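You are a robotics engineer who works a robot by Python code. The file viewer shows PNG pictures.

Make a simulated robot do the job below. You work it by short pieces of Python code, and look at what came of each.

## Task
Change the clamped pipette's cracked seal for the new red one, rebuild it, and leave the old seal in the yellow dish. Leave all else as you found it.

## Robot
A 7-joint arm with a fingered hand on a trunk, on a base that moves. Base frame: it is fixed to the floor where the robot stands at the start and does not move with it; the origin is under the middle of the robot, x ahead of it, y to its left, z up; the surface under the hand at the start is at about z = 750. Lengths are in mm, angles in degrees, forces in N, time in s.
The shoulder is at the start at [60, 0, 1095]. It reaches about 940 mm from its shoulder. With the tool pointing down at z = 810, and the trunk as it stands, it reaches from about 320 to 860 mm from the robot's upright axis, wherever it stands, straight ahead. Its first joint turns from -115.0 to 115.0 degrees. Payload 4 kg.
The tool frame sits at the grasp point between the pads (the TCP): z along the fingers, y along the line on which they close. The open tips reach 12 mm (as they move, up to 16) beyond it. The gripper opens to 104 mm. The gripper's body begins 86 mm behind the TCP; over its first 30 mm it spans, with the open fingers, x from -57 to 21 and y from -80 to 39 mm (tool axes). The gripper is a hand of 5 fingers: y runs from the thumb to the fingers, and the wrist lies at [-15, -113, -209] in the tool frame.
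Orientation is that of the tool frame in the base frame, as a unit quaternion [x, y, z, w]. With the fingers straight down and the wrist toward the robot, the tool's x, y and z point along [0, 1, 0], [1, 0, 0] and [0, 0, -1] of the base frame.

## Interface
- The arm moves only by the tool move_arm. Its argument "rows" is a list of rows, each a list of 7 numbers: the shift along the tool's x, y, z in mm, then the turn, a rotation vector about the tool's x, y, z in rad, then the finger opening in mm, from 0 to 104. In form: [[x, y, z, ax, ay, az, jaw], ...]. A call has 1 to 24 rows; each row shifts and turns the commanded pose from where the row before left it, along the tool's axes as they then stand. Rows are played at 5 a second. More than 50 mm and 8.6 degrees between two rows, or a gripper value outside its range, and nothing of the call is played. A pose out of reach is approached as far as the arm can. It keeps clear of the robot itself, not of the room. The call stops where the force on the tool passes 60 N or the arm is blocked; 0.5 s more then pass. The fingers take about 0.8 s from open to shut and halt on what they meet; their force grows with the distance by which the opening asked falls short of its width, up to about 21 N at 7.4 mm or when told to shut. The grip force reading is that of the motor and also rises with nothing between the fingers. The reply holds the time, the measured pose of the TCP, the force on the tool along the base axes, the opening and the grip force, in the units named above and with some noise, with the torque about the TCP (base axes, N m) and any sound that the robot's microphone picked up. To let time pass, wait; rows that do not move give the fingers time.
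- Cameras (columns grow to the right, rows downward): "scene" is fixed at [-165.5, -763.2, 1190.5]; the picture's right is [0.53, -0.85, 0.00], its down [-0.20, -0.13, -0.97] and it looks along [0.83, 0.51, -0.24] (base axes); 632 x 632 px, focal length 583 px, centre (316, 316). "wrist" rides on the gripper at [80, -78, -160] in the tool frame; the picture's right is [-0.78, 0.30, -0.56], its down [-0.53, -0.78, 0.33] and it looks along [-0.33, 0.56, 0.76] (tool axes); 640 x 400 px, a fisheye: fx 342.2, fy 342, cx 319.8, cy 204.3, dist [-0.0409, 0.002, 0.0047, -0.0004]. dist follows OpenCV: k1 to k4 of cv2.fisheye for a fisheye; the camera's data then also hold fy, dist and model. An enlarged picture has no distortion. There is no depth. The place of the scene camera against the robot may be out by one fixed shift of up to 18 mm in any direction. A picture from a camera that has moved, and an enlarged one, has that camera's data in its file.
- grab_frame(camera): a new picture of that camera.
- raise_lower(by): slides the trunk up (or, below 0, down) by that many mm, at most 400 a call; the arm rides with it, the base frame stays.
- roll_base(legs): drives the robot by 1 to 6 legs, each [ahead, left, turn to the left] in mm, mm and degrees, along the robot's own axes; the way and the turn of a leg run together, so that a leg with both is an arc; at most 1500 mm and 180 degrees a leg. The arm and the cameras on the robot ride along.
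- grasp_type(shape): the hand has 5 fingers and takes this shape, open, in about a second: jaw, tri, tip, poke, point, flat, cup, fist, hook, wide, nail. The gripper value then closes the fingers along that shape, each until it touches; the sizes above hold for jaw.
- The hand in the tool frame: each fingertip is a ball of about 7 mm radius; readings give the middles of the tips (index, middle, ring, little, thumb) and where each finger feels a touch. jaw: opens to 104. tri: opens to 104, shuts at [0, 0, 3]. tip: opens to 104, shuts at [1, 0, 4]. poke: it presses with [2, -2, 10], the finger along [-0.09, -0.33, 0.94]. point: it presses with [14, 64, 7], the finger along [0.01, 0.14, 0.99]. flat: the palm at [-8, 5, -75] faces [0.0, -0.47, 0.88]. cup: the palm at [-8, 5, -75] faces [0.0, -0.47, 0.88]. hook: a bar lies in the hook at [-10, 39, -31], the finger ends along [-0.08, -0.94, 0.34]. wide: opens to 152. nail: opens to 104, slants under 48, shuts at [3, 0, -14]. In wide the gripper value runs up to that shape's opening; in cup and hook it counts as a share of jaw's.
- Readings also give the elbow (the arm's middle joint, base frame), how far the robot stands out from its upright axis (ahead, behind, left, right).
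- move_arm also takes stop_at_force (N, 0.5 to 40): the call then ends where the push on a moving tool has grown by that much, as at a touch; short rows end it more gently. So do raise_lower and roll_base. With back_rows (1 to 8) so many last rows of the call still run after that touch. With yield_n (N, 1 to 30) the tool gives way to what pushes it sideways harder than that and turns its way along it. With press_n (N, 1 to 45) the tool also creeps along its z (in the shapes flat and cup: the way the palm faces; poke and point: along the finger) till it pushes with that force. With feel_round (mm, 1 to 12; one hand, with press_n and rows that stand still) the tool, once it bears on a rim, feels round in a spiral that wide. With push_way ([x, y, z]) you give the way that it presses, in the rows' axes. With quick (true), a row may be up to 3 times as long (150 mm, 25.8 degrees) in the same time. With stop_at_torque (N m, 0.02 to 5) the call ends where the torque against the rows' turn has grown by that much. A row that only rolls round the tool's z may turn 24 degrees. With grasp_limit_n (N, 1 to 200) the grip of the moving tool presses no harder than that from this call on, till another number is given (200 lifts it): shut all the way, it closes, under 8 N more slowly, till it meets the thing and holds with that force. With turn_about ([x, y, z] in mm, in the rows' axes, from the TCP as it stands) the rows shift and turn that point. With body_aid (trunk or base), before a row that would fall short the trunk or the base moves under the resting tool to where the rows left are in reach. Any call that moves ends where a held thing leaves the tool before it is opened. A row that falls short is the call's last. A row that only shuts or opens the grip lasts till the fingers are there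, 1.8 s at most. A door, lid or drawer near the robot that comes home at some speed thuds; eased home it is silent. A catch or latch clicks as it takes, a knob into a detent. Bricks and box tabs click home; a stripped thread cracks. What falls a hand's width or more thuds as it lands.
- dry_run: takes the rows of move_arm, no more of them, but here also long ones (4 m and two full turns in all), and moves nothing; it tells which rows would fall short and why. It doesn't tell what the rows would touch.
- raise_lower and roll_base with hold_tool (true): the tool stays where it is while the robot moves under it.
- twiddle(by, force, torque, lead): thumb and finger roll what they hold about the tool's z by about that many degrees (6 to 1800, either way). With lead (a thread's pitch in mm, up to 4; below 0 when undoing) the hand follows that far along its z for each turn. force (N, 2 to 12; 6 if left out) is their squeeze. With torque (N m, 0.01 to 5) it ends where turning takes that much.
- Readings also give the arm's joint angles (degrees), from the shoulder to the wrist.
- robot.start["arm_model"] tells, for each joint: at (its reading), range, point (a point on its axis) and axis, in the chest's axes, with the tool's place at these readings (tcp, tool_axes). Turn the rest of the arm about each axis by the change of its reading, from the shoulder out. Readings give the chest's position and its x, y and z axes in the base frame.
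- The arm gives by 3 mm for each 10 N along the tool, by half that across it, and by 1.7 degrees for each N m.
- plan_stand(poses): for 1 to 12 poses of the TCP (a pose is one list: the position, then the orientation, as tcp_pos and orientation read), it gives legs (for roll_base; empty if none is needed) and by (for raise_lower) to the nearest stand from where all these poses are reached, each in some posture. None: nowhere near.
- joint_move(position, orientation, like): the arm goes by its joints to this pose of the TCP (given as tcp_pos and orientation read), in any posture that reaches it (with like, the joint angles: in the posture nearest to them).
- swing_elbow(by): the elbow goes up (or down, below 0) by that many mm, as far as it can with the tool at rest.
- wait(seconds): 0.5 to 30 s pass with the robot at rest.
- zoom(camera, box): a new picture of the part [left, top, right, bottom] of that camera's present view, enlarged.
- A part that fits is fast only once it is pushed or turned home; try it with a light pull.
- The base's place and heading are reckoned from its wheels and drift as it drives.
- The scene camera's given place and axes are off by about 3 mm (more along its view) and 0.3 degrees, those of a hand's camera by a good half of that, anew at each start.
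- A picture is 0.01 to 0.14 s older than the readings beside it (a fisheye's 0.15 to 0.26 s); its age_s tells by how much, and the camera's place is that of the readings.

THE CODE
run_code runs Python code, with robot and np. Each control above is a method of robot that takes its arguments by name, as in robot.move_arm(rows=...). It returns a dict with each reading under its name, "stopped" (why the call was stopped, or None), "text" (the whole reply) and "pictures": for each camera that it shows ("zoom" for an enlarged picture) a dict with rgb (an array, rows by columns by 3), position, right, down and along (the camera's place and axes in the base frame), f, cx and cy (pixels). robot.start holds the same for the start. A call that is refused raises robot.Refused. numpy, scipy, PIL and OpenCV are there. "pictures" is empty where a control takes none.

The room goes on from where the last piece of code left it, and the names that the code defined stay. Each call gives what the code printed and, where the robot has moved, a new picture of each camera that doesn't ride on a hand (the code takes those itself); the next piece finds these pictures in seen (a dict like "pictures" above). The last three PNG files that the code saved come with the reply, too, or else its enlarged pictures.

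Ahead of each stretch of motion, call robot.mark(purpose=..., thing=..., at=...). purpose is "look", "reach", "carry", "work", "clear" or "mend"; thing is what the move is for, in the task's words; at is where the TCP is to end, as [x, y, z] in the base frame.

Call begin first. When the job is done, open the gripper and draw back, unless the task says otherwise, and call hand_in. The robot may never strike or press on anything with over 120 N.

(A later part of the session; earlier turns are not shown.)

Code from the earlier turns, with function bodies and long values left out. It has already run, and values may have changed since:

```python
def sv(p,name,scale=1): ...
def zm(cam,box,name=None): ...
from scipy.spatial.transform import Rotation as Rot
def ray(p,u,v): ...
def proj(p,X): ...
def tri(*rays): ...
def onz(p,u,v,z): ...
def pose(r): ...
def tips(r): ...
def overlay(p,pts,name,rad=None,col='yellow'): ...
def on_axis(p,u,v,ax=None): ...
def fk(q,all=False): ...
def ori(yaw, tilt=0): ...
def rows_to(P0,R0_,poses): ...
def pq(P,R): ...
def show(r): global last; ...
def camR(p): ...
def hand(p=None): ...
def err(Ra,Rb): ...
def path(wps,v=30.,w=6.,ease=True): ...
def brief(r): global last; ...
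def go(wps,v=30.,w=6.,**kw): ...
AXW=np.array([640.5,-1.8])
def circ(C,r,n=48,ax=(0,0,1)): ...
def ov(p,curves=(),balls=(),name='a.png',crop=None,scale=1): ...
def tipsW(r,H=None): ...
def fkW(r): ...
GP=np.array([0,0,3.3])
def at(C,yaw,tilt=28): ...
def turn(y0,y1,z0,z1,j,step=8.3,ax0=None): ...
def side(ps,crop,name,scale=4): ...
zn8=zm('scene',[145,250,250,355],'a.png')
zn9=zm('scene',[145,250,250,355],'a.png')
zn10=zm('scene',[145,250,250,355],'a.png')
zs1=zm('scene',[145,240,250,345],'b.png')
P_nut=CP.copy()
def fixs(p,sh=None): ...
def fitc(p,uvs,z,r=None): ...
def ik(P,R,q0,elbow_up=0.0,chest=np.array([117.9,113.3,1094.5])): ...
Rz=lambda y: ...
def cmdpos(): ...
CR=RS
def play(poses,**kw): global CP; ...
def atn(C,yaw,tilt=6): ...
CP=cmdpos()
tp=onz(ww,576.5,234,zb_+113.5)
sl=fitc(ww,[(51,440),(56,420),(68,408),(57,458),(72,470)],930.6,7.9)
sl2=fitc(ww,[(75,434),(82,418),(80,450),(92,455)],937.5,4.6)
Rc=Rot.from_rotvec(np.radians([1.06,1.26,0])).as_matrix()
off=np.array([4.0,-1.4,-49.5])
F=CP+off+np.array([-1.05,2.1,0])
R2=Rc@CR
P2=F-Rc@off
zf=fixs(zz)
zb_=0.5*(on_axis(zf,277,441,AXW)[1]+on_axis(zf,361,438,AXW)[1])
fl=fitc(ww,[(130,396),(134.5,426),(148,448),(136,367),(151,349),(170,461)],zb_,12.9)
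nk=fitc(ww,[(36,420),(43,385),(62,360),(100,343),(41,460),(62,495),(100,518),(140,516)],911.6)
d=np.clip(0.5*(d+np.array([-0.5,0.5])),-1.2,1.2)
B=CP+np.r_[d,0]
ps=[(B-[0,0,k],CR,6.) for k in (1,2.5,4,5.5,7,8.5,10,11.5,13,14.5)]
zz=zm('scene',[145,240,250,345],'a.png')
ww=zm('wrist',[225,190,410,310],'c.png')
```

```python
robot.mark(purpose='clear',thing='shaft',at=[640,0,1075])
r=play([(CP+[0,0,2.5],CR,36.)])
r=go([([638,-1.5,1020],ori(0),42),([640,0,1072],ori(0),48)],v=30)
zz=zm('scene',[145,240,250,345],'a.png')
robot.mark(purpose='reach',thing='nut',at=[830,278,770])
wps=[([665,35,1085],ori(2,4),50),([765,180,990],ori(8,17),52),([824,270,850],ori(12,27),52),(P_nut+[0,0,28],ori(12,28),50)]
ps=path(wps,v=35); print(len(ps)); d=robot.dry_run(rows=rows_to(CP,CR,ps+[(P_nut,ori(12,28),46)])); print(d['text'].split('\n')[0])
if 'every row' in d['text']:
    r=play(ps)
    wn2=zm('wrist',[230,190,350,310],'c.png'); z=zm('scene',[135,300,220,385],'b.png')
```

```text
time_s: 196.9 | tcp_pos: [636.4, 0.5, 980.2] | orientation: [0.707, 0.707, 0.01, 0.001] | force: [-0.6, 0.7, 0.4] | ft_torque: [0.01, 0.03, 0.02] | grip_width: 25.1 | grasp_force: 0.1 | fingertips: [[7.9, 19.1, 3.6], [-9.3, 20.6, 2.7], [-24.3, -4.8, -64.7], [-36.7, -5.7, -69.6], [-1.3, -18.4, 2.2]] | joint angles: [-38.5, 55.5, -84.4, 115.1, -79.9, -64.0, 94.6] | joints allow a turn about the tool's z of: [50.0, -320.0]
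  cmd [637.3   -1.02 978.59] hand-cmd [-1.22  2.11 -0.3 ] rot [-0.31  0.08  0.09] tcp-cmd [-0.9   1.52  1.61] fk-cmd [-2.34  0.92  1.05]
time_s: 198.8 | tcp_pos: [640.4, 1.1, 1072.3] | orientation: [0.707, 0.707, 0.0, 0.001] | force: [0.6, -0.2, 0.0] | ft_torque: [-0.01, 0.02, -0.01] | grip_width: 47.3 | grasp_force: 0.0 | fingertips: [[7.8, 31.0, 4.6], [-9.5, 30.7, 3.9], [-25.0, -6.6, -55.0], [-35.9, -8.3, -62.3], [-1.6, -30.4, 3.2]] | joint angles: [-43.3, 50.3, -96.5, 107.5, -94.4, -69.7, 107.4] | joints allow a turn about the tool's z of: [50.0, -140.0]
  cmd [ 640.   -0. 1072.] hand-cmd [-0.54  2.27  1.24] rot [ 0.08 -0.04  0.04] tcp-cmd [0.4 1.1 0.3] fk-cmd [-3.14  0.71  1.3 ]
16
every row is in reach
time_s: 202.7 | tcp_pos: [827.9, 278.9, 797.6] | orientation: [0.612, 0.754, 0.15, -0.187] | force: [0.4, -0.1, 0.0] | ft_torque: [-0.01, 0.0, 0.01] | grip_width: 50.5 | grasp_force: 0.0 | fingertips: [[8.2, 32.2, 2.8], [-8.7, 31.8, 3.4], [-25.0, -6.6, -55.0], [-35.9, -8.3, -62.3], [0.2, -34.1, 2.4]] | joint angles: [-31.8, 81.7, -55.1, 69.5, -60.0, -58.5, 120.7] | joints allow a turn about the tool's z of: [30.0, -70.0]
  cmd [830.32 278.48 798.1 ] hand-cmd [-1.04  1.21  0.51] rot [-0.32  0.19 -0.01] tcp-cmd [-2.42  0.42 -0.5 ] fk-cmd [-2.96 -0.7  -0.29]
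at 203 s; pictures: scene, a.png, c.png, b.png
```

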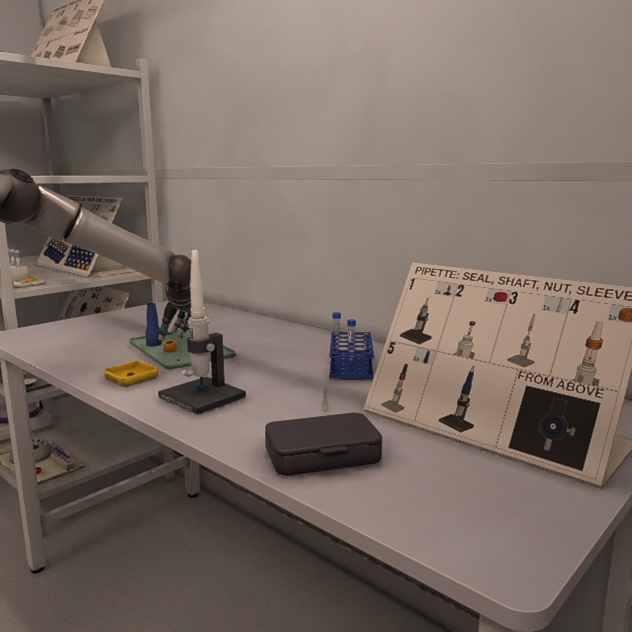

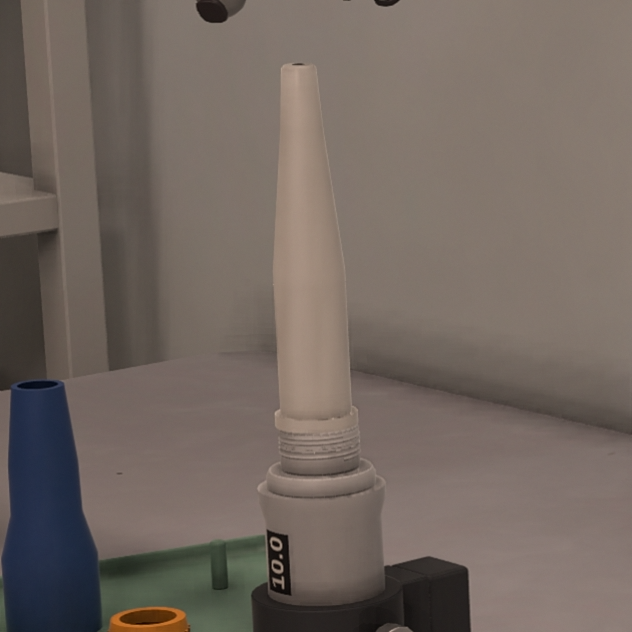

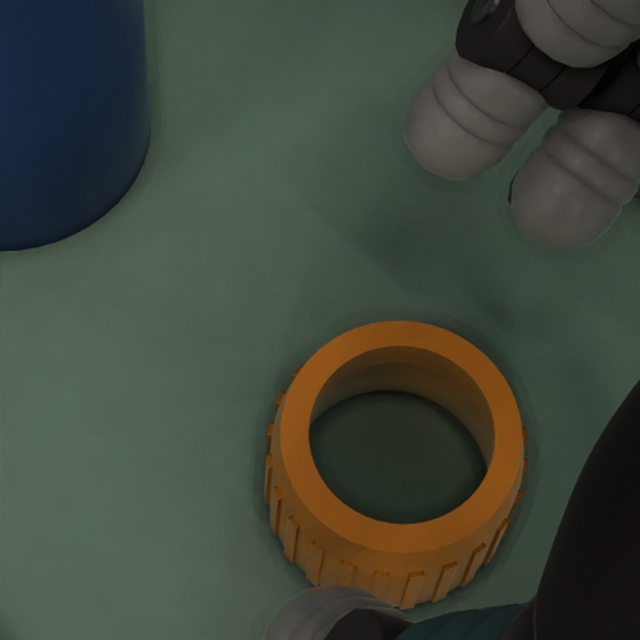

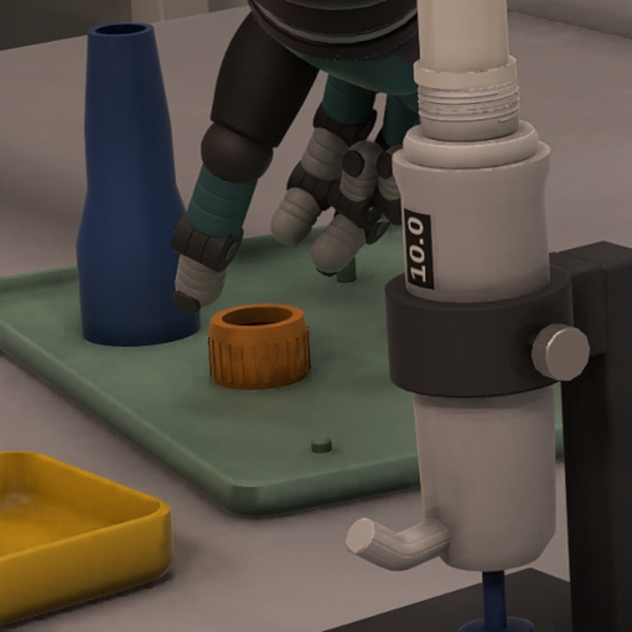

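```python
H,HR=hand(wn2); G=H+HR@GP
c=fitc(wn2,[(308,430),(325,380),(360,353),(400,346),(450,362),(484,400),(495,445),(480,490),(445,517),(405,524),(355,508),(320,470)],776); print(c,G)
ref=zm('wrist',[170,90,430,350]); o=onz(ref,353,386.5,G[2]+13.7)-G; print('held offset',o)
d=c[0][:2]-G[:2]-o[:2]; print('move',d)
d=np.clip(d,-3,3)
B=P_nut+np.r_[d,0]
r=play([(B+[0,0,k],ori(12,28),j) for k,j in ((23,49),(16,47),(9,45),(4,43),(1.8,42),(0.6,42))],stop_at_force=3)
z=zm('scene',[135,300,220,385],'a.png'); wn3=zm('wrist',[230,170,350,290],'b.png')
```

```text
(array([830.9 , 283.76,  11.53]), array([ 0.12,  0.24,  0.19, -0.  , -0.23, -0.3 ,  0.04,  0.32,  0.21, -0.02, -0.29, -0.29])) [828.95 281.19 795.69]
held offset [ 0.45  1.85 13.7 ]
move [1.51 0.72]
time_s: 204.4 | tcp_pos: [831.2, 280.5, 770.3] | orientation: [0.612, 0.754, 0.15, -0.187] | force: [-0.6, -0.8, -0.1] | ft_torque: [0.0, 0.01, 0.02] | grip_width: 41.9 | grasp_force: 0.0 | fingertips: [[7.3, 28.2, 4.5], [-9.7, 27.8, 3.6], [-25.0, -6.6, -55.0], [-35.9, -8.3, -62.3], [-0.9, -29.7, 3.5]] | touch: [-, [-13.2, 26.5, 12.1], -, -, -] | joint angles: [-30.9, 84.8, -54.2, 67.0, -57.9, -57.2, 119.7] | joints allow a turn about the tool's z of: [30.0, -70.0]
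  cmd [831.83 279.2  770.7 ] hand-cmd [-1.29  1.05 -0.4 ] rot [-0.26  0.14 -0.04] tcp-cmd [-0.63  1.3  -0.4 ] fk-cmd [-1.65 -0.23  0.43]
at 204 s; pictures: scene, a.png, b.png
```

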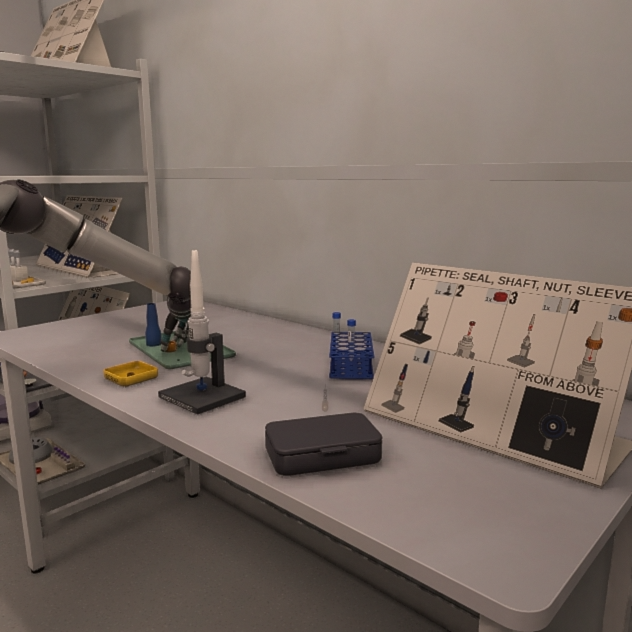

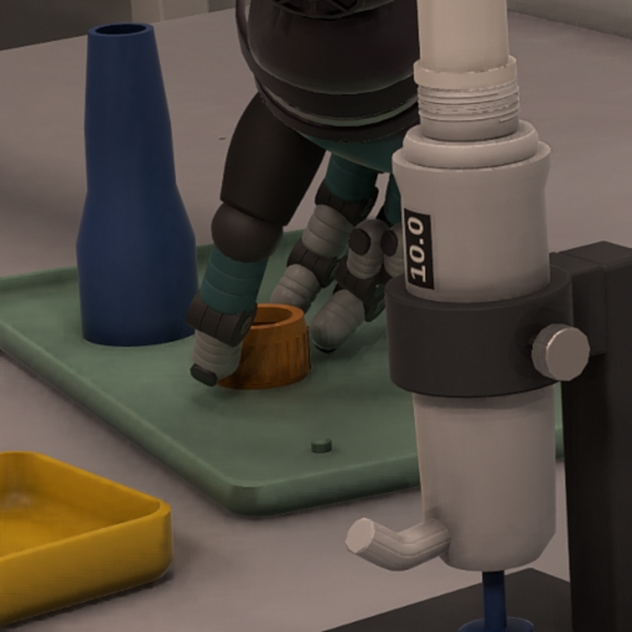

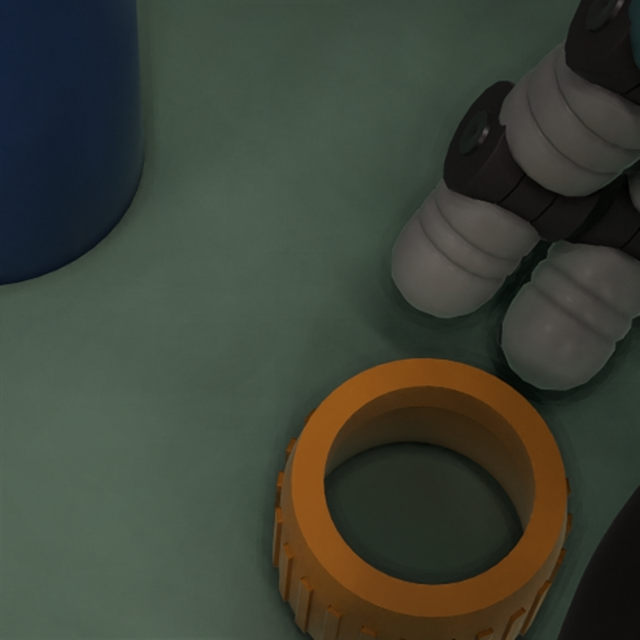

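```python
robot.mark(purpose='carry',thing='nut',at=[641,-3,940])
B=CP+[-0.5,-0.3,0.3]
r=play([(B,CR,10.)],grasp_limit_n=12)
wn4=zm('wrist',[230,170,350,290],'b.png')
G=CP+CR@GP; AXN=np.array([640.2,-2.4])
wps=[(*at(G+[0,0,30],12),10.),(*at([818,265,860],13),10.),(*at([750,165,1015],16),10.),(*at([660,28,1086],20),10.),(*at([*AXN,1078],22),10.),(*at([*AXN,1064],22),10.)]
ps=path(wps,v=30); print(len(ps)); d=robot.dry_run(rows=rows_to(CP,CR,ps)); print(d['text'].split('\n')[0])
if 'every row' in d['text'] and last['grasp_force']>5:
    r=play(ps)
    z=zm('scene',[160,205,230,275],'a.png'); wn5=zm('wrist',[230,170,350,290],'c.png')
```

```text
time_s: 205.4 | tcp_pos: [830.1, 280.6, 770.7] | orientation: [0.612, 0.754, 0.149, -0.188] | force: [-0.3, -0.2, 0.7] | ft_torque: [-0.01, -0.01, 0.01] | grip_width: 27.3 | grasp_force: 11.8 | fingertips: [[8.4, 19.3, 4.1], [-8.4, 19.1, 4.2], [-24.4, -6.8, -58.1], [-36.4, -7.8, -63.7], [-0.1, -19.9, 2.1]] | touch: [[7.7, 14.9, 3.3], [-7.2, 14.1, 3.6], -, -, [1.0, -14.8, 2.1]] | joint angles: [-31.0, 84.8, -54.1, 67.3, -57.9, -57.3, 119.6] | joints allow a turn about the tool's z of: [30.0, -70.0]
  cmd [831.33 278.9  771.  ] hand-cmd [ 0.37  1.39 -0.02] rot [-0.29  0.22 -0.07] tcp-cmd [-1.23  1.7  -0.3 ] fk-cmd [-3.13  0.11 -1.2 ]
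20
every row is in reach
time_s: 210.0 | tcp_pos: [639.6, -3.7, 1066.9] | orientation: [0.543, 0.805, 0.131, -0.201] | force: [1.1, 0.4, -0.4] | ft_torque: [0.02, 0.03, 0.01] | grip_width: 24.8 | grasp_force: 12.6 | fingertips: [[8.9, 18.7, 4.3], [-9.0, 18.2, 3.8], [-25.0, -5.2, -65.0], [-37.3, -6.7, -70.1], [-0.2, -20.8, 2.5]] | touch: [[7.7, 14.5, 4.3], [-7.3, 14.3, 4.6], -, -, [0.7, -16.3, 3.4]] | joint angles: [-9.5, 47.1, -68.5, 88.9, -96.3, -98.3, 100.6] | joints allow a turn about the tool's z of: [70.0, -80.0]
  cmd [ 640.78   -3.84 1066.91] hand-cmd [-0.43  0.89 -0.04] rot [-0.08  0.12  0.19] tcp-cmd [-1.18  0.14 -0.01] fk-cmd [-1.55 -1.67  0.74]
at 210 s; pictures: scene, b.png, a.png, c.png
```

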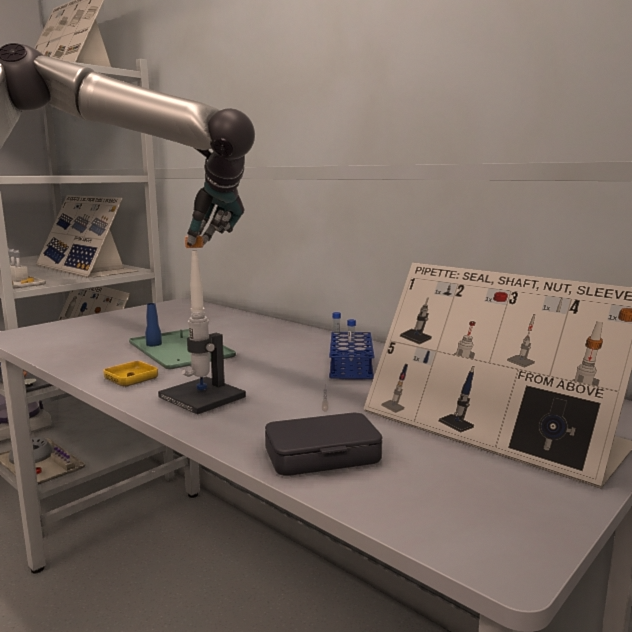

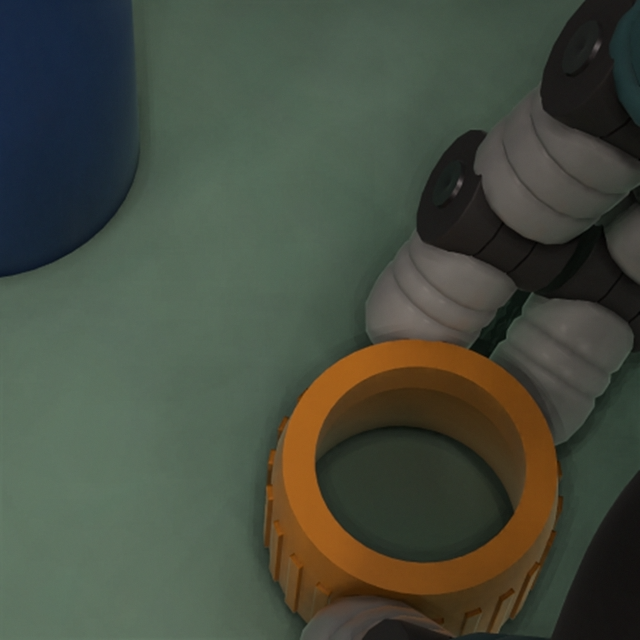

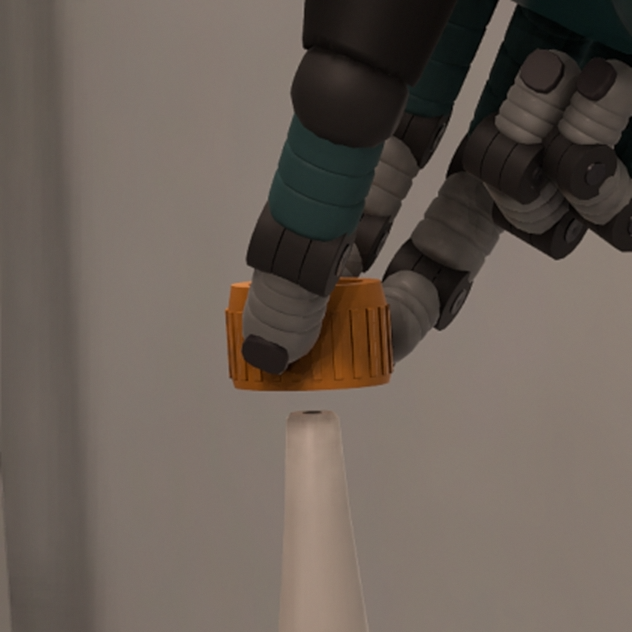

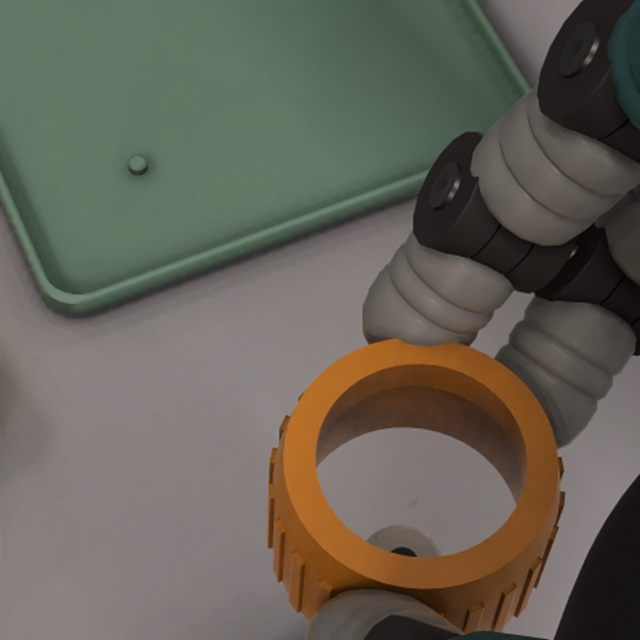

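```python
zf=fixs(z)
zt_=0.5*(on_axis(zf,231,286,AXW)[1]+on_axis(zf,381,281,AXW)[1]); zb_=0.5*(on_axis(zf,231,384,AXW)[1]+on_axis(zf,391,379,AXW)[1]); ztip=on_axis(zf,312.5,412,AXW)[1]
print(zt_,zb_,ztip,on_axis(zf,306,284,AXW),on_axis(zf,311,382,AXW),on_axis(zf,312.5,412,AXW))
ct=fitc(wn5,[(316,460),(330,405),(370,372),(415,364),(465,378),(510,418),(526,465),(512,512),(475,546),(425,557),(372,542),(332,505)],zt_); print('top',ct)
cb=fitc(wn5,[(320,462),(350,440),(400,427),(450,435),(490,462),(515,498)],zb_); print('bottom bore',cb)
print('tip',onz(wn5,403,554,ztip))
H,HR=hand(wn5); print('grip',H+HR@GP)
ct4=fitc(wn4,[(316,460),(330,408),(370,375),(415,366),(465,380),(510,420),(526,468),(512,515),(475,550),(425,561),(372,546),(332,508)],776)
cb4=fitc(wn4,[(320,462),(350,440),(400,427),(450,435),(490,462),(513,500)],754.6); print('on tray',ct4[0],cb4[0])
ps=[(*at([*AXN,z_],y_),10.) for z_,y_ in ((1040,30),(1000,50),(970,70),(950,85),(940,92),(930,92))]
print(robot.dry_run(rows=rows_to(CP,CR,ps+[(*at([*AXN,930],y_),10.) for y_ in range(72,-170,-20)]))['text'].split('\n')[0])
```

```text
1071.335393102468 1051.1707675124508 1044.8270162034823 [  -0.46 1071.21] [  -0.44 1051.04] [  -0.44 1044.83]
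top (array([640.59,   1.38,  11.33]), array([ 0.03,  0.26,  0.22, -0.03, -0.36, -0.19,  0.2 ,  0.16,  0.14, -0.02, -0.23, -0.2 ]))
bottom bore (array([640.34,   0.48,  13.76]), array([ 0.02, -0.03, -0.03,  0.07, -0.04,  0.  ]))
tip [ 640.21    0.46 1044.83]
grip [ 639.76   -1.52 1063.96]
on tray [832.18 284.24  11.32] [832.81 283.9   13.49]
every row is in reach
at 210 s; pictures: scene
```

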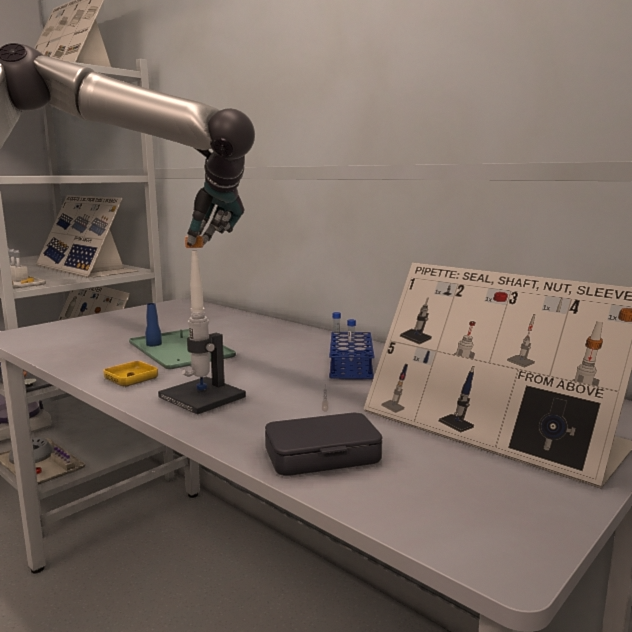

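```python
AXN=np.array([640.3,-2.4])
for yw in ([(1045,42),(1015,70),(988,90)],[(1040,35),(1000,62),(975,78)]):
    wps=[(*at([*AXN,z_],y_),10.) for z_,y_ in yw]+[(*at([*AXN,962],92),10.)]
    ps=path(wps,v=12,w=7.5)
    d=robot.dry_run(rows=rows_to(CP,CR,ps)); print(len(ps),d['text'].split('\n')[0])
    if 'every row' in d['text']: break
r=play(ps,stop_at_force=5,keep_xy=True)
z=zm('scene',[145,250,250,355],'a.png'); wn6=zm('wrist',[220,140,420,340],'c.png')
```

```text
14 every row is in reach
time_s: 214.7 | tcp_pos: [641.4, -0.3, 966.5] | orientation: [-0.015, 0.971, -0.004, -0.24] | force: [-0.1, -0.1, -0.3] | ft_torque: [-0.04, 0.03, 0.01] | grip_width: 24.0 | grasp_force: 12.2 | fingertips: [[8.1, 18.8, 3.5], [-9.0, 18.2, 3.8], [-24.4, -5.4, -66.2], [-37.3, -6.7, -70.1], [-0.2, -20.8, 2.5]] | touch: [[5.9, 15.1, 3.3], [-7.0, 14.2, 5.2], -, -, [1.0, -16.5, 3.4]] | joint angles: [7.1, 61.6, -32.2, 55.2, -133.6, -112.2, 63.3] | joints allow a turn about the tool's z of: [140.0, -10.0]
  cmd [641.85  -2.35 964.91] hand-cmd [-0.25  2.1  -0.1 ] rot [ 0.05 -0.15 -0.1 ] tcp-cmd [-0.45  2.05  1.59] fk-cmd [-2.43  0.54  1.  ]
at 215 s; pictures: scene, a.png, c.png
```

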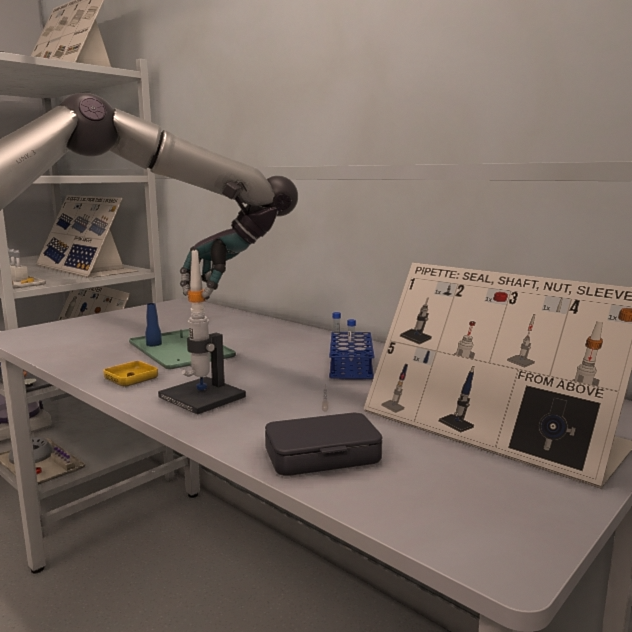

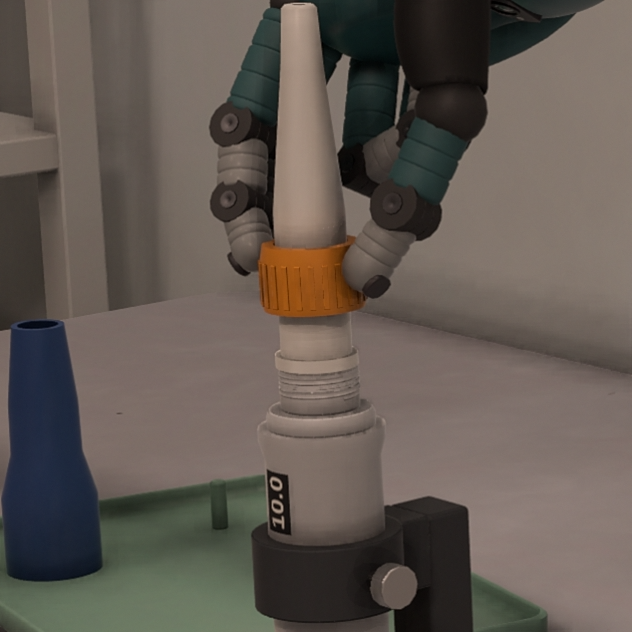

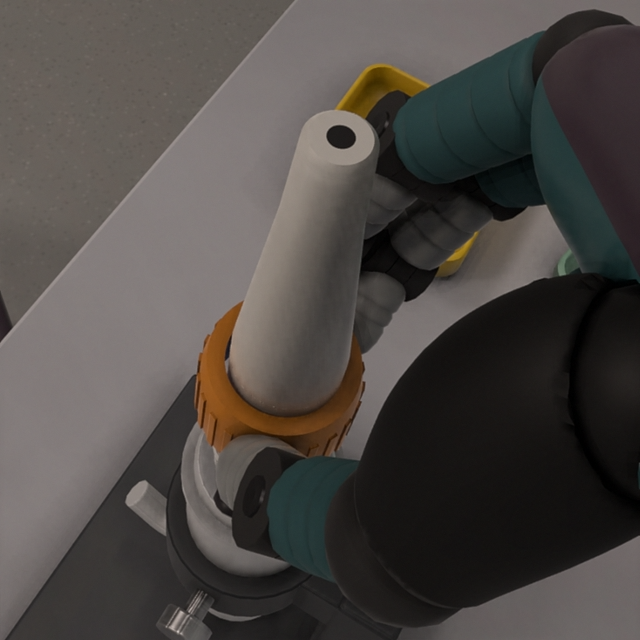

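```python
AXN=np.array([641.0,-2.6])
ps=[(*at([*AXN,z_],92),10.) for z_ in (959,955,951,948,945.5,943,941,939,937.5,936,934.5,933,931.5)]
r=play(ps,stop_at_force=4); print(CP+CR@GP)
zn20=zm('scene',[145,250,250,355],'a.png'); wn6=zm('wrist',[220,140,420,340],'c.png')
side([zn10,zn20],(250,300,390,440),'b.png',4)
```

```text
time_s: 217.5 | tcp_pos: [641.8, -1.6, 940.8] | orientation: [-0.016, 0.971, -0.003, -0.24] | force: [-1.0, 2.4, -1.0] | ft_torque: [0.05, 0.03, 0.0] | grip_width: 23.9 | grasp_force: 12.3 | fingertips: [[8.1, 18.8, 3.5], [-9.0, 18.2, 3.8], [-24.4, -5.4, -66.2], [-37.3, -6.7, -70.1], [-0.2, -20.8, 2.5]] | touch: [[6.5, 14.5, 4.2], [-7.0, 13.5, 5.7], -, -, [0.8, -16.1, 3.3]] | joint angles: [7.2, 63.8, -32.0, 55.4, -133.1, -110.2, 62.1] | joints allow a turn about the tool's z of: [140.0, -10.0] | stopped in row 12: the force on the tool changed by as much as was asked; the commanded pose now lies on the row's line, as far along as the tool got
  STOPPED: stopped in row 12: the force on the tool changed by as much as was asked; the commanded pose now lies on the row's line, as far along as the tool got  hand [641.75  -2.2  939.82] fk [640.13  -2.   941.52] rot vs last row [ 0.12 -0.2  -0.1 ]
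[641.   -2.6 938.2]
at 217 s; pictures: scene, a.png, c.png, b.png
```

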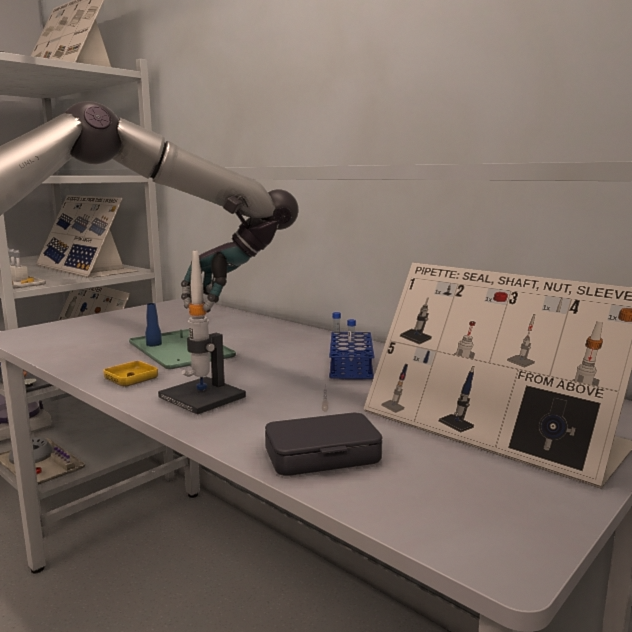

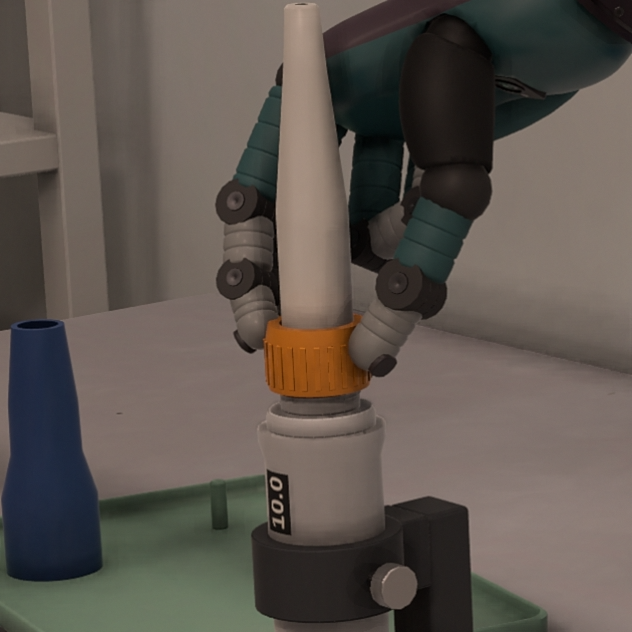

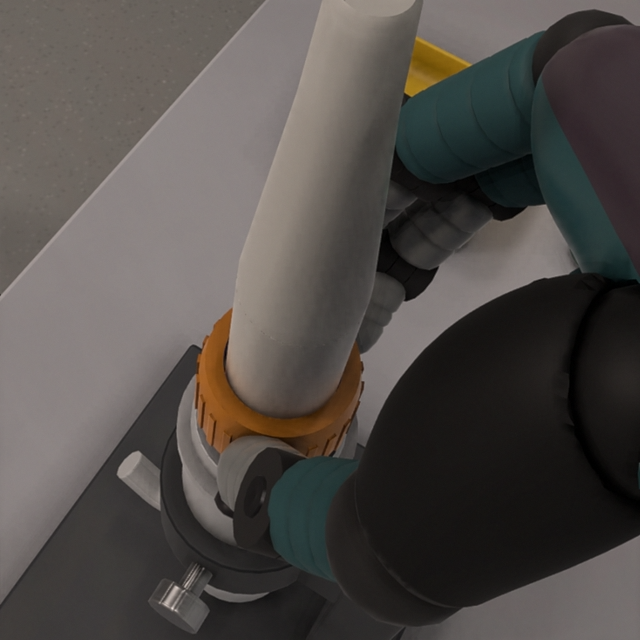

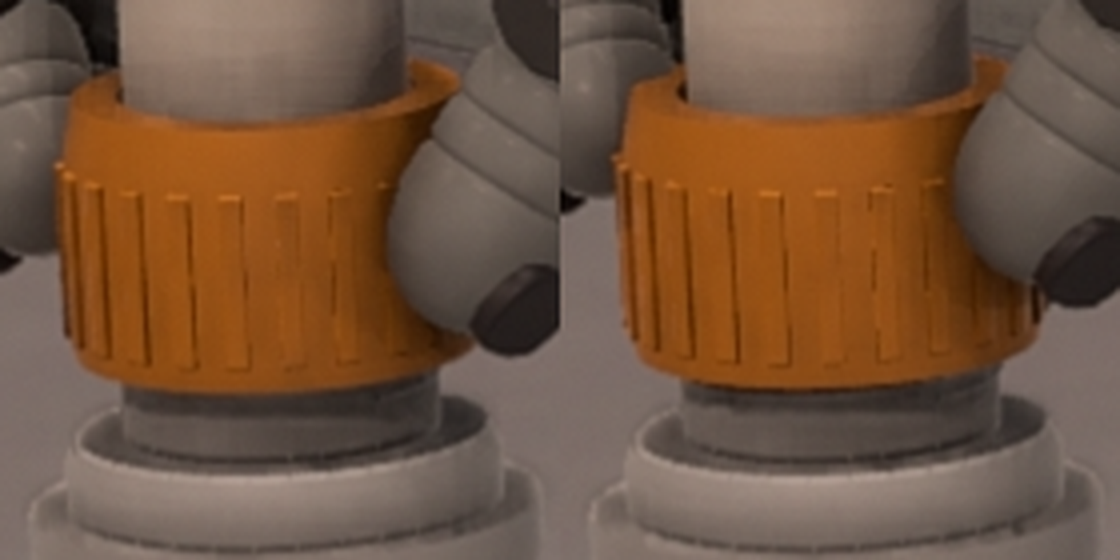

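```python
robot.mark(purpose='work',thing='nut',at=[639,-1,938])
AXC=np.array([640.5,-2.0])
ps=[(*at([*AXC,937.0],92),10.)]+turn(92,25,936.9,936.5,10.)
r=play(ps+[ps[-1]]*2,stop_at_torque=0.2,grasp_limit_n=16)
zn21=zm('scene',[145,250,250,355],'a.png'); wn6=zm('wrist',[220,140,420,340],'c.png')
side([zn20,zn21,zn9],(250,300,390,440),'b.png',3)
```

```text
time_s: 220.0 | tcp_pos: [639.6, -4.7, 939.5] | orientation: [0.524, 0.817, 0.129, -0.205] | force: [-1.1, -2.3, 2.9] | mean force: [-0.15, -3.2, 2.42] | ft_torque: [-0.02, -0.03, 0.02] | grip_width: 24.0 | grasp_force: 15.8 | fingertips: [[9.7, 18.2, 4.4], [-7.6, 17.9, 4.0], [-24.4, -5.4, -66.2], [-37.3, -6.7, -70.1], [-0.2, -20.8, 2.5]] | touch: [[7.7, 14.0, 4.0], [-6.6, 12.3, 4.8], -, -, [1.3, -15.7, 3.1]] | joint angles: [6.8, 48.1, -38.5, 92.1, -103.4, -78.9, 88.8] | joints allow a turn about the tool's z of: [80.0, -90.0]
  cmd [641.15  -3.4  939.41] hand-cmd [-0.27 -0.62 -0.82] rot [ 0.04  0.08 -0.24] tcp-cmd [-1.55 -1.3   0.09] fk-cmd [-2.3  -3.06  0.32]
at 220 s; pictures: scene, a.png, c.png, b.png
```

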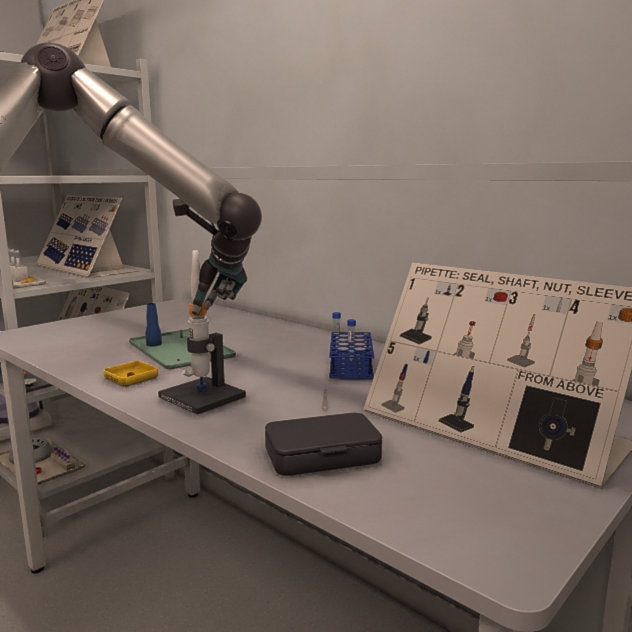

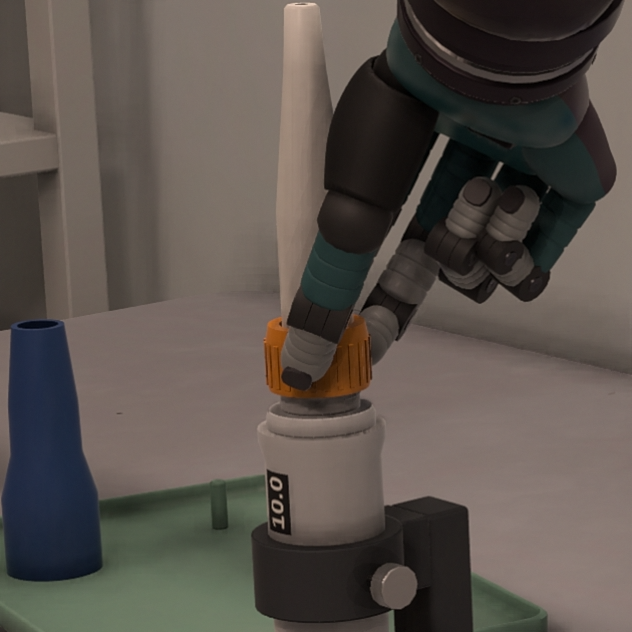

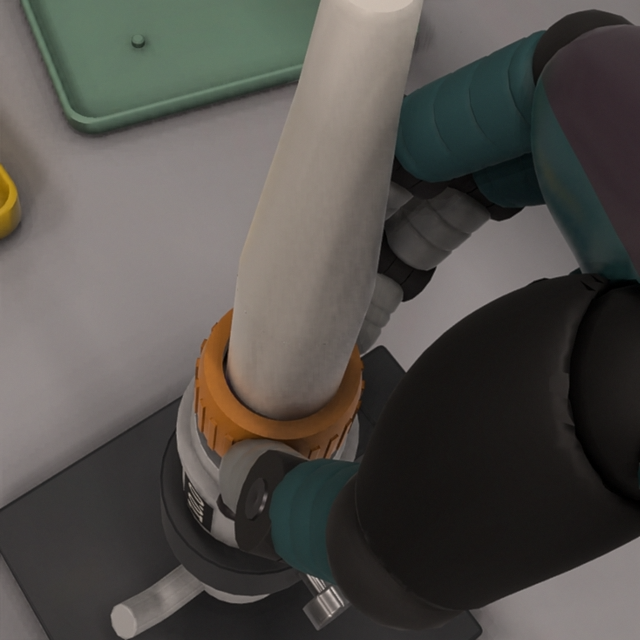

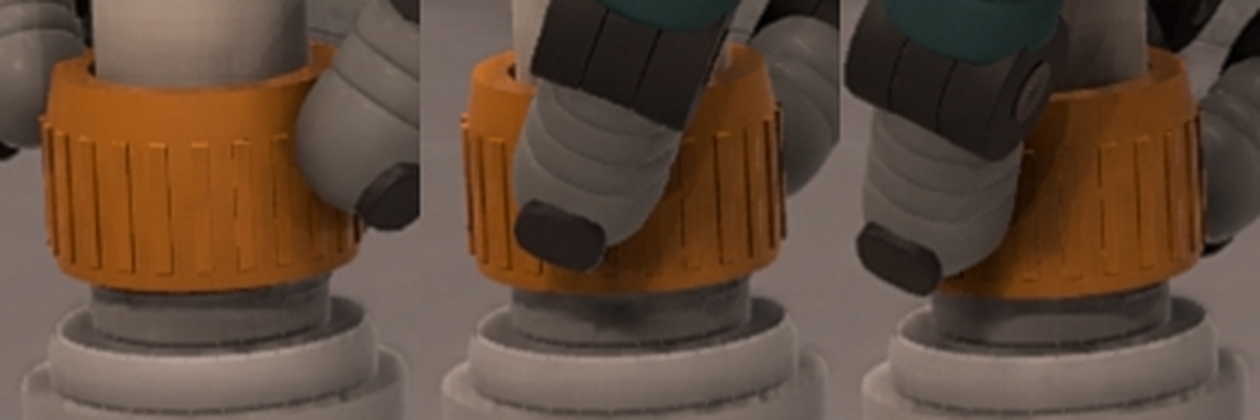

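```python
def turn2(y0,y1,z0,z1,j,step=8.3,ox=0.):
    n=int(np.ceil(abs(y1-y0)/step+0.9)); wt=np.ones(n); wt[0]=wt[-1]=0.55
    s=np.cumsum(wt)/wt.sum(); out=[]
    for t in s:
        y=y0+(y1-y0)*t; C=np.array([*AXC,z0+(z1-z0)*t])-ox*ori(y)[:,0]; out.append((*at(C,y),j))
    return out
AXC=np.array([640.3,-2.2])
robot.mark(purpose='work',thing='nut',at=[640,-1,938])
r=play(turn2(25,-165,936.6,936.0,10.,ox=0.7),stop_at_torque=0.2)
zn22=zm('scene',[145,250,250,355],'a.png')
if not r['stopped']:
    r=play([(*at([*AXC,936.0],-165),52.)])
    ps=turn2(-165,93,936.0,932.3,52.,step=11.3); ps[-1]=(ps[-1][0],ps[-1][1],46.)
    r=play(ps,quick=True)
    zn23=zm('scene',[145,250,250,355],'c.png')
    side([zn20,zn23,zn8],(250,300,390,440),'b.png',3)
```

```text
time_s: 225.3 | tcp_pos: [637.6, 1.6, 938.5] | orientation: [0.77, -0.59, 0.189, 0.151] | force: [-1.7, 1.8, 0.4] | ft_torque: [0.01, 0.05, -0.03] | grip_width: 23.2 | grasp_force: 16.3 | fingertips: [[9.1, 18.4, 4.8], [-8.8, 17.5, 4.3], [-24.4, -5.4, -66.2], [-37.3, -6.7, -70.1], [-0.2, -20.8, 2.5]] | touch: [[8.7, 14.9, 4.2], [-7.0, 13.9, 5.6], -, -, [0.9, -15.9, 2.7]] | joint angles: [-36.2, 65.8, -60.9, 78.8, 14.3, 84.3, 155.0] | joints allow a turn about the tool's z of: [50.0, -360.0]
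  cmd [639.72  -0.03 938.91] hand-cmd [-3.6   1.62 -1.28] rot [-0.18  0.45  0.02] tcp-cmd [-2.12  1.63 -0.41] fk-cmd [-3.22  1.87  0.62]
time_s: 226.9 | tcp_pos: [639.3, 1.4, 937.9] | orientation: [0.771, -0.589, 0.19, 0.149] | force: [0.2, -0.2, -0.3] | ft_torque: [0.01, 0.0, 0.0] | grip_width: 52.2 | grasp_force: 0.1 | fingertips: [[8.7, 33.4, 4.6], [-9.3, 32.7, 4.0], [-25.1, -8.0, -56.5], [-36.1, -7.7, -63.0], [0.0, -33.8, 2.8]] | joint angles: [-36.1, 65.8, -60.9, 78.7, 14.3, 84.1, 154.9] | joints allow a turn about the tool's z of: [50.0, -360.0]
  cmd [639.9   -0.7  938.91] hand-cmd [-1.84  2.73 -0.86] rot [-0.17  0.31  0.26] tcp-cmd [-0.6   2.1  -1.01] fk-cmd [-1.84  1.47  0.53]
time_s: 232.3 | tcp_pos: [642.2, -0.8, 934.7] | orientation: [-0.028, 0.97, -0.005, -0.242] | force: [0.0, 0.3, -0.2] | ft_torque: [-0.01, -0.03, -0.03] | grip_width: 46.0 | grasp_force: 0.0 | fingertips: [[9.0, 30.0, 4.7], [-8.0, 29.7, 4.4], [-25.0, -7.4, -54.7], [-36.1, -8.3, -61.9], [0.4, -30.2, 2.7]] | joint angles: [8.2, 63.8, -28.8, 55.1, -135.9, -109.3, 62.1] | joints allow a turn about the tool's z of: [140.0, -10.0]
  cmd [641.85  -2.12 935.21] hand-cmd [-0.98  1.5  -1.65] rot [0.21 0.05 0.17] tcp-cmd [ 0.35  1.32 -0.51] fk-cmd [-1.84 -0.2  -0.06]
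at 232 s; pictures: scene, a.png, c.png, b.png
```

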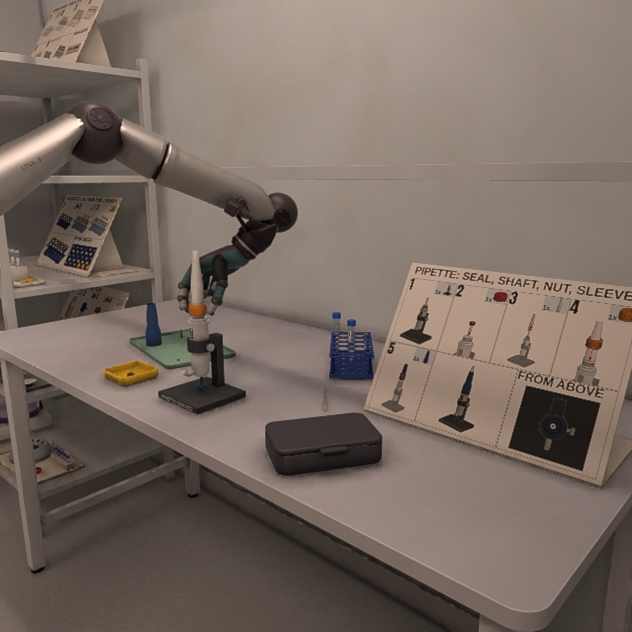

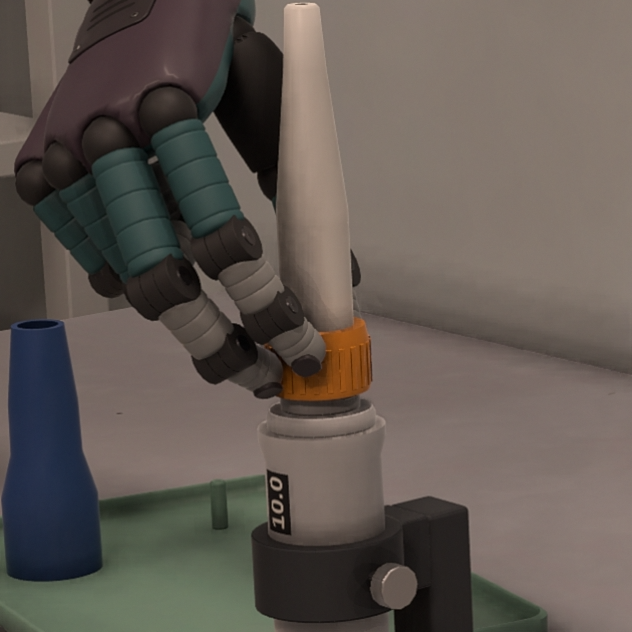

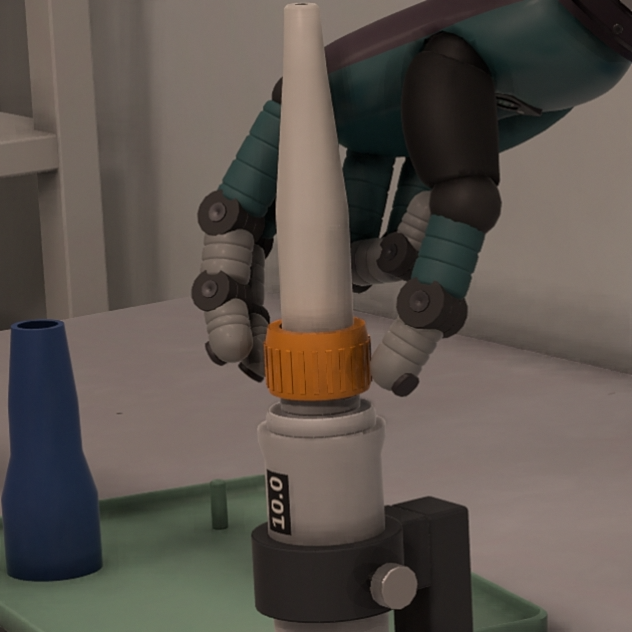

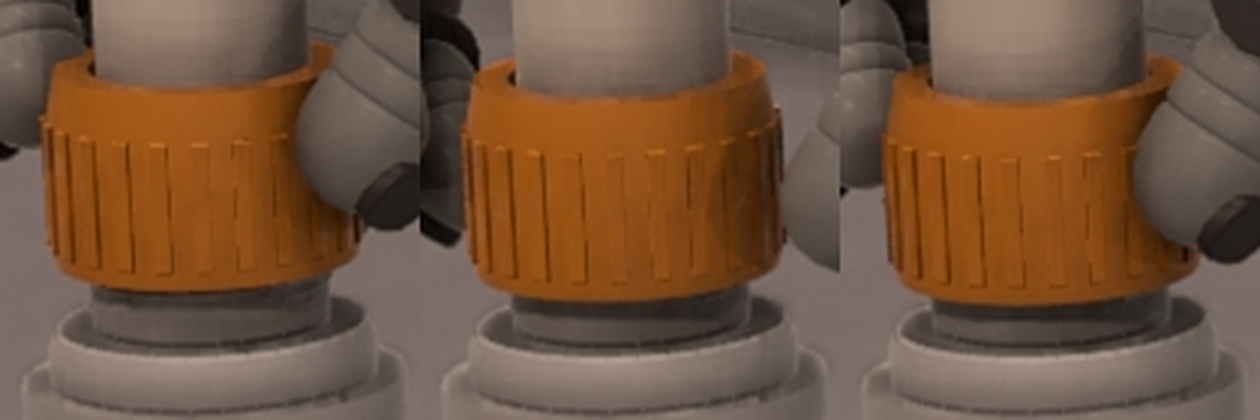

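```python
YA,YB=93,-190
def stroke(z0,tq=0.2):
    global AXC
    AXC=np.array([640.3,-2.1])
    r=play([(*at([*AXC,z0],YA),15.)],grasp_limit_n=200)
    ps=turn2(YA,YB,z0-0.1,z0-1.4,15.)
    for part in (ps[:14],ps[14:]):
        r=play(part,stop_at_torque=tq)
        if r['stopped'] or 'out of reach' in r['text']: return r,False
    return r,True
def back(z0,z1):
    r=play([(*at([*AXC,z0],YB),52.)])
    ps=turn2(YB,YA,z0,z1,52.,step=12.3); ps[-1]=(ps[-1][0],ps[-1][1],46.)
    return play(ps,quick=True)
d=robot.dry_run(rows=rows_to(CP,CR,[(*at([*AXC,932],y_),46.) for y_ in np.linspace(YA,YB-10,22)])); print(d['text'].split('\n')[0])
robot.mark(purpose='work',thing='nut',at=[641,-1,934])
if 'every row' in d['text']:
    r,ok=stroke(932.3)
    zn24=zm('scene',[145,250,250,355],'a.png')
```

```text
every row is in reach
time_s: 233.7 | tcp_pos: [641.9, -1.3, 934.2] | orientation: [-0.027, 0.97, -0.005, -0.242] | force: [-0.4, -2.1, 0.4] | ft_torque: [0.02, 0.0, 0.01] | grip_width: 23.1 | grasp_force: 20.9 | fingertips: [[9.1, 18.9, 3.5], [-9.2, 17.6, 4.4], [-25.1, -6.1, -61.6], [-35.9, -6.8, -66.9], [0.4, -21.0, 3.4]] | touch: [[6.9, 14.7, 3.0], [-6.1, 15.8, 4.2], -, -, [-1.3, -15.6, 2.3]] | joint angles: [8.2, 63.9, -28.8, 55.2, -135.8, -109.2, 62.2] | joints allow a turn about the tool's z of: [140.0, -10.0]
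  cmd [641.85  -2.02 935.21] hand-cmd [-1.26  0.92 -2.15] rot [0.21 0.08 0.02] tcp-cmd [ 0.05  0.72 -1.01] fk-cmd [-2.26 -0.27 -1.3 ]
time_s: 237.2 | tcp_pos: [636.8, -3.5, 932.6] | orientation: [0.793, 0.56, 0.197, -0.139] | force: [-4.1, -2.6, 0.0] | ft_torque: [-0.03, 0.0, 0.04] | grip_width: 22.2 | grasp_force: 21.4 | fingertips: [[9.3, 18.2, 3.5], [-9.1, 18.6, 3.6], [-25.2, -5.4, -64.9], [-36.1, -6.1, -70.7], [-1.5, -20.3, 1.9]] | touch: [[7.2, 14.4, 3.4], [-7.0, 14.0, 3.6], -, -, [-1.7, -15.4, 2.6]] | joint angles: [-0.4, 34.6, -36.8, 117.1, -77.9, -45.5, 97.1] | joints allow a turn about the tool's z of: [30.0, -330.0]
  cmd [639.78  -3.56 934.6 ] hand-cmd [-1.01  0.28 -1.19] rot [ 0.07  0.03 -0.19] tcp-cmd [-2.98  0.06 -2.  ] fk-cmd [-4.1  -0.26 -1.36]
time_s: 242.0 | tcp_pos: [638.3, 1.3, 933.6] | orientation: [-0.622, 0.745, -0.155, -0.185] | force: [-2.7, -2.6, 0.3] | ft_torque: [0.05, 0.0, 0.02] | grip_width: 23.0 | grasp_force: 21.1 | fingertips: [[7.3, 18.7, 4.2], [-8.2, 19.3, 3.9], [-25.2, -5.4, -64.9], [-36.1, -6.1, -70.7], [-1.3, -20.1, 1.6]] | touch: [[6.2, 16.4, 2.8], [-6.3, 16.3, 5.0], -, -, [-2.0, -14.4, 1.5]] | joint angles: [-25.8, 72.2, -62.7, 64.4, 26.3, 103.8, 170.1] | joints allow a turn about the tool's z of: [10.0, -190.0]
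  cmd [640.57  -0.57 933.81] hand-cmd [-1.45  0.92 -0.84] rot [-0.01  0.07 -0.25] tcp-cmd [-2.27  1.87 -0.21] fk-cmd [-2.28  1.13 -0.97]
at 242 s; pictures: scene, a.png
```

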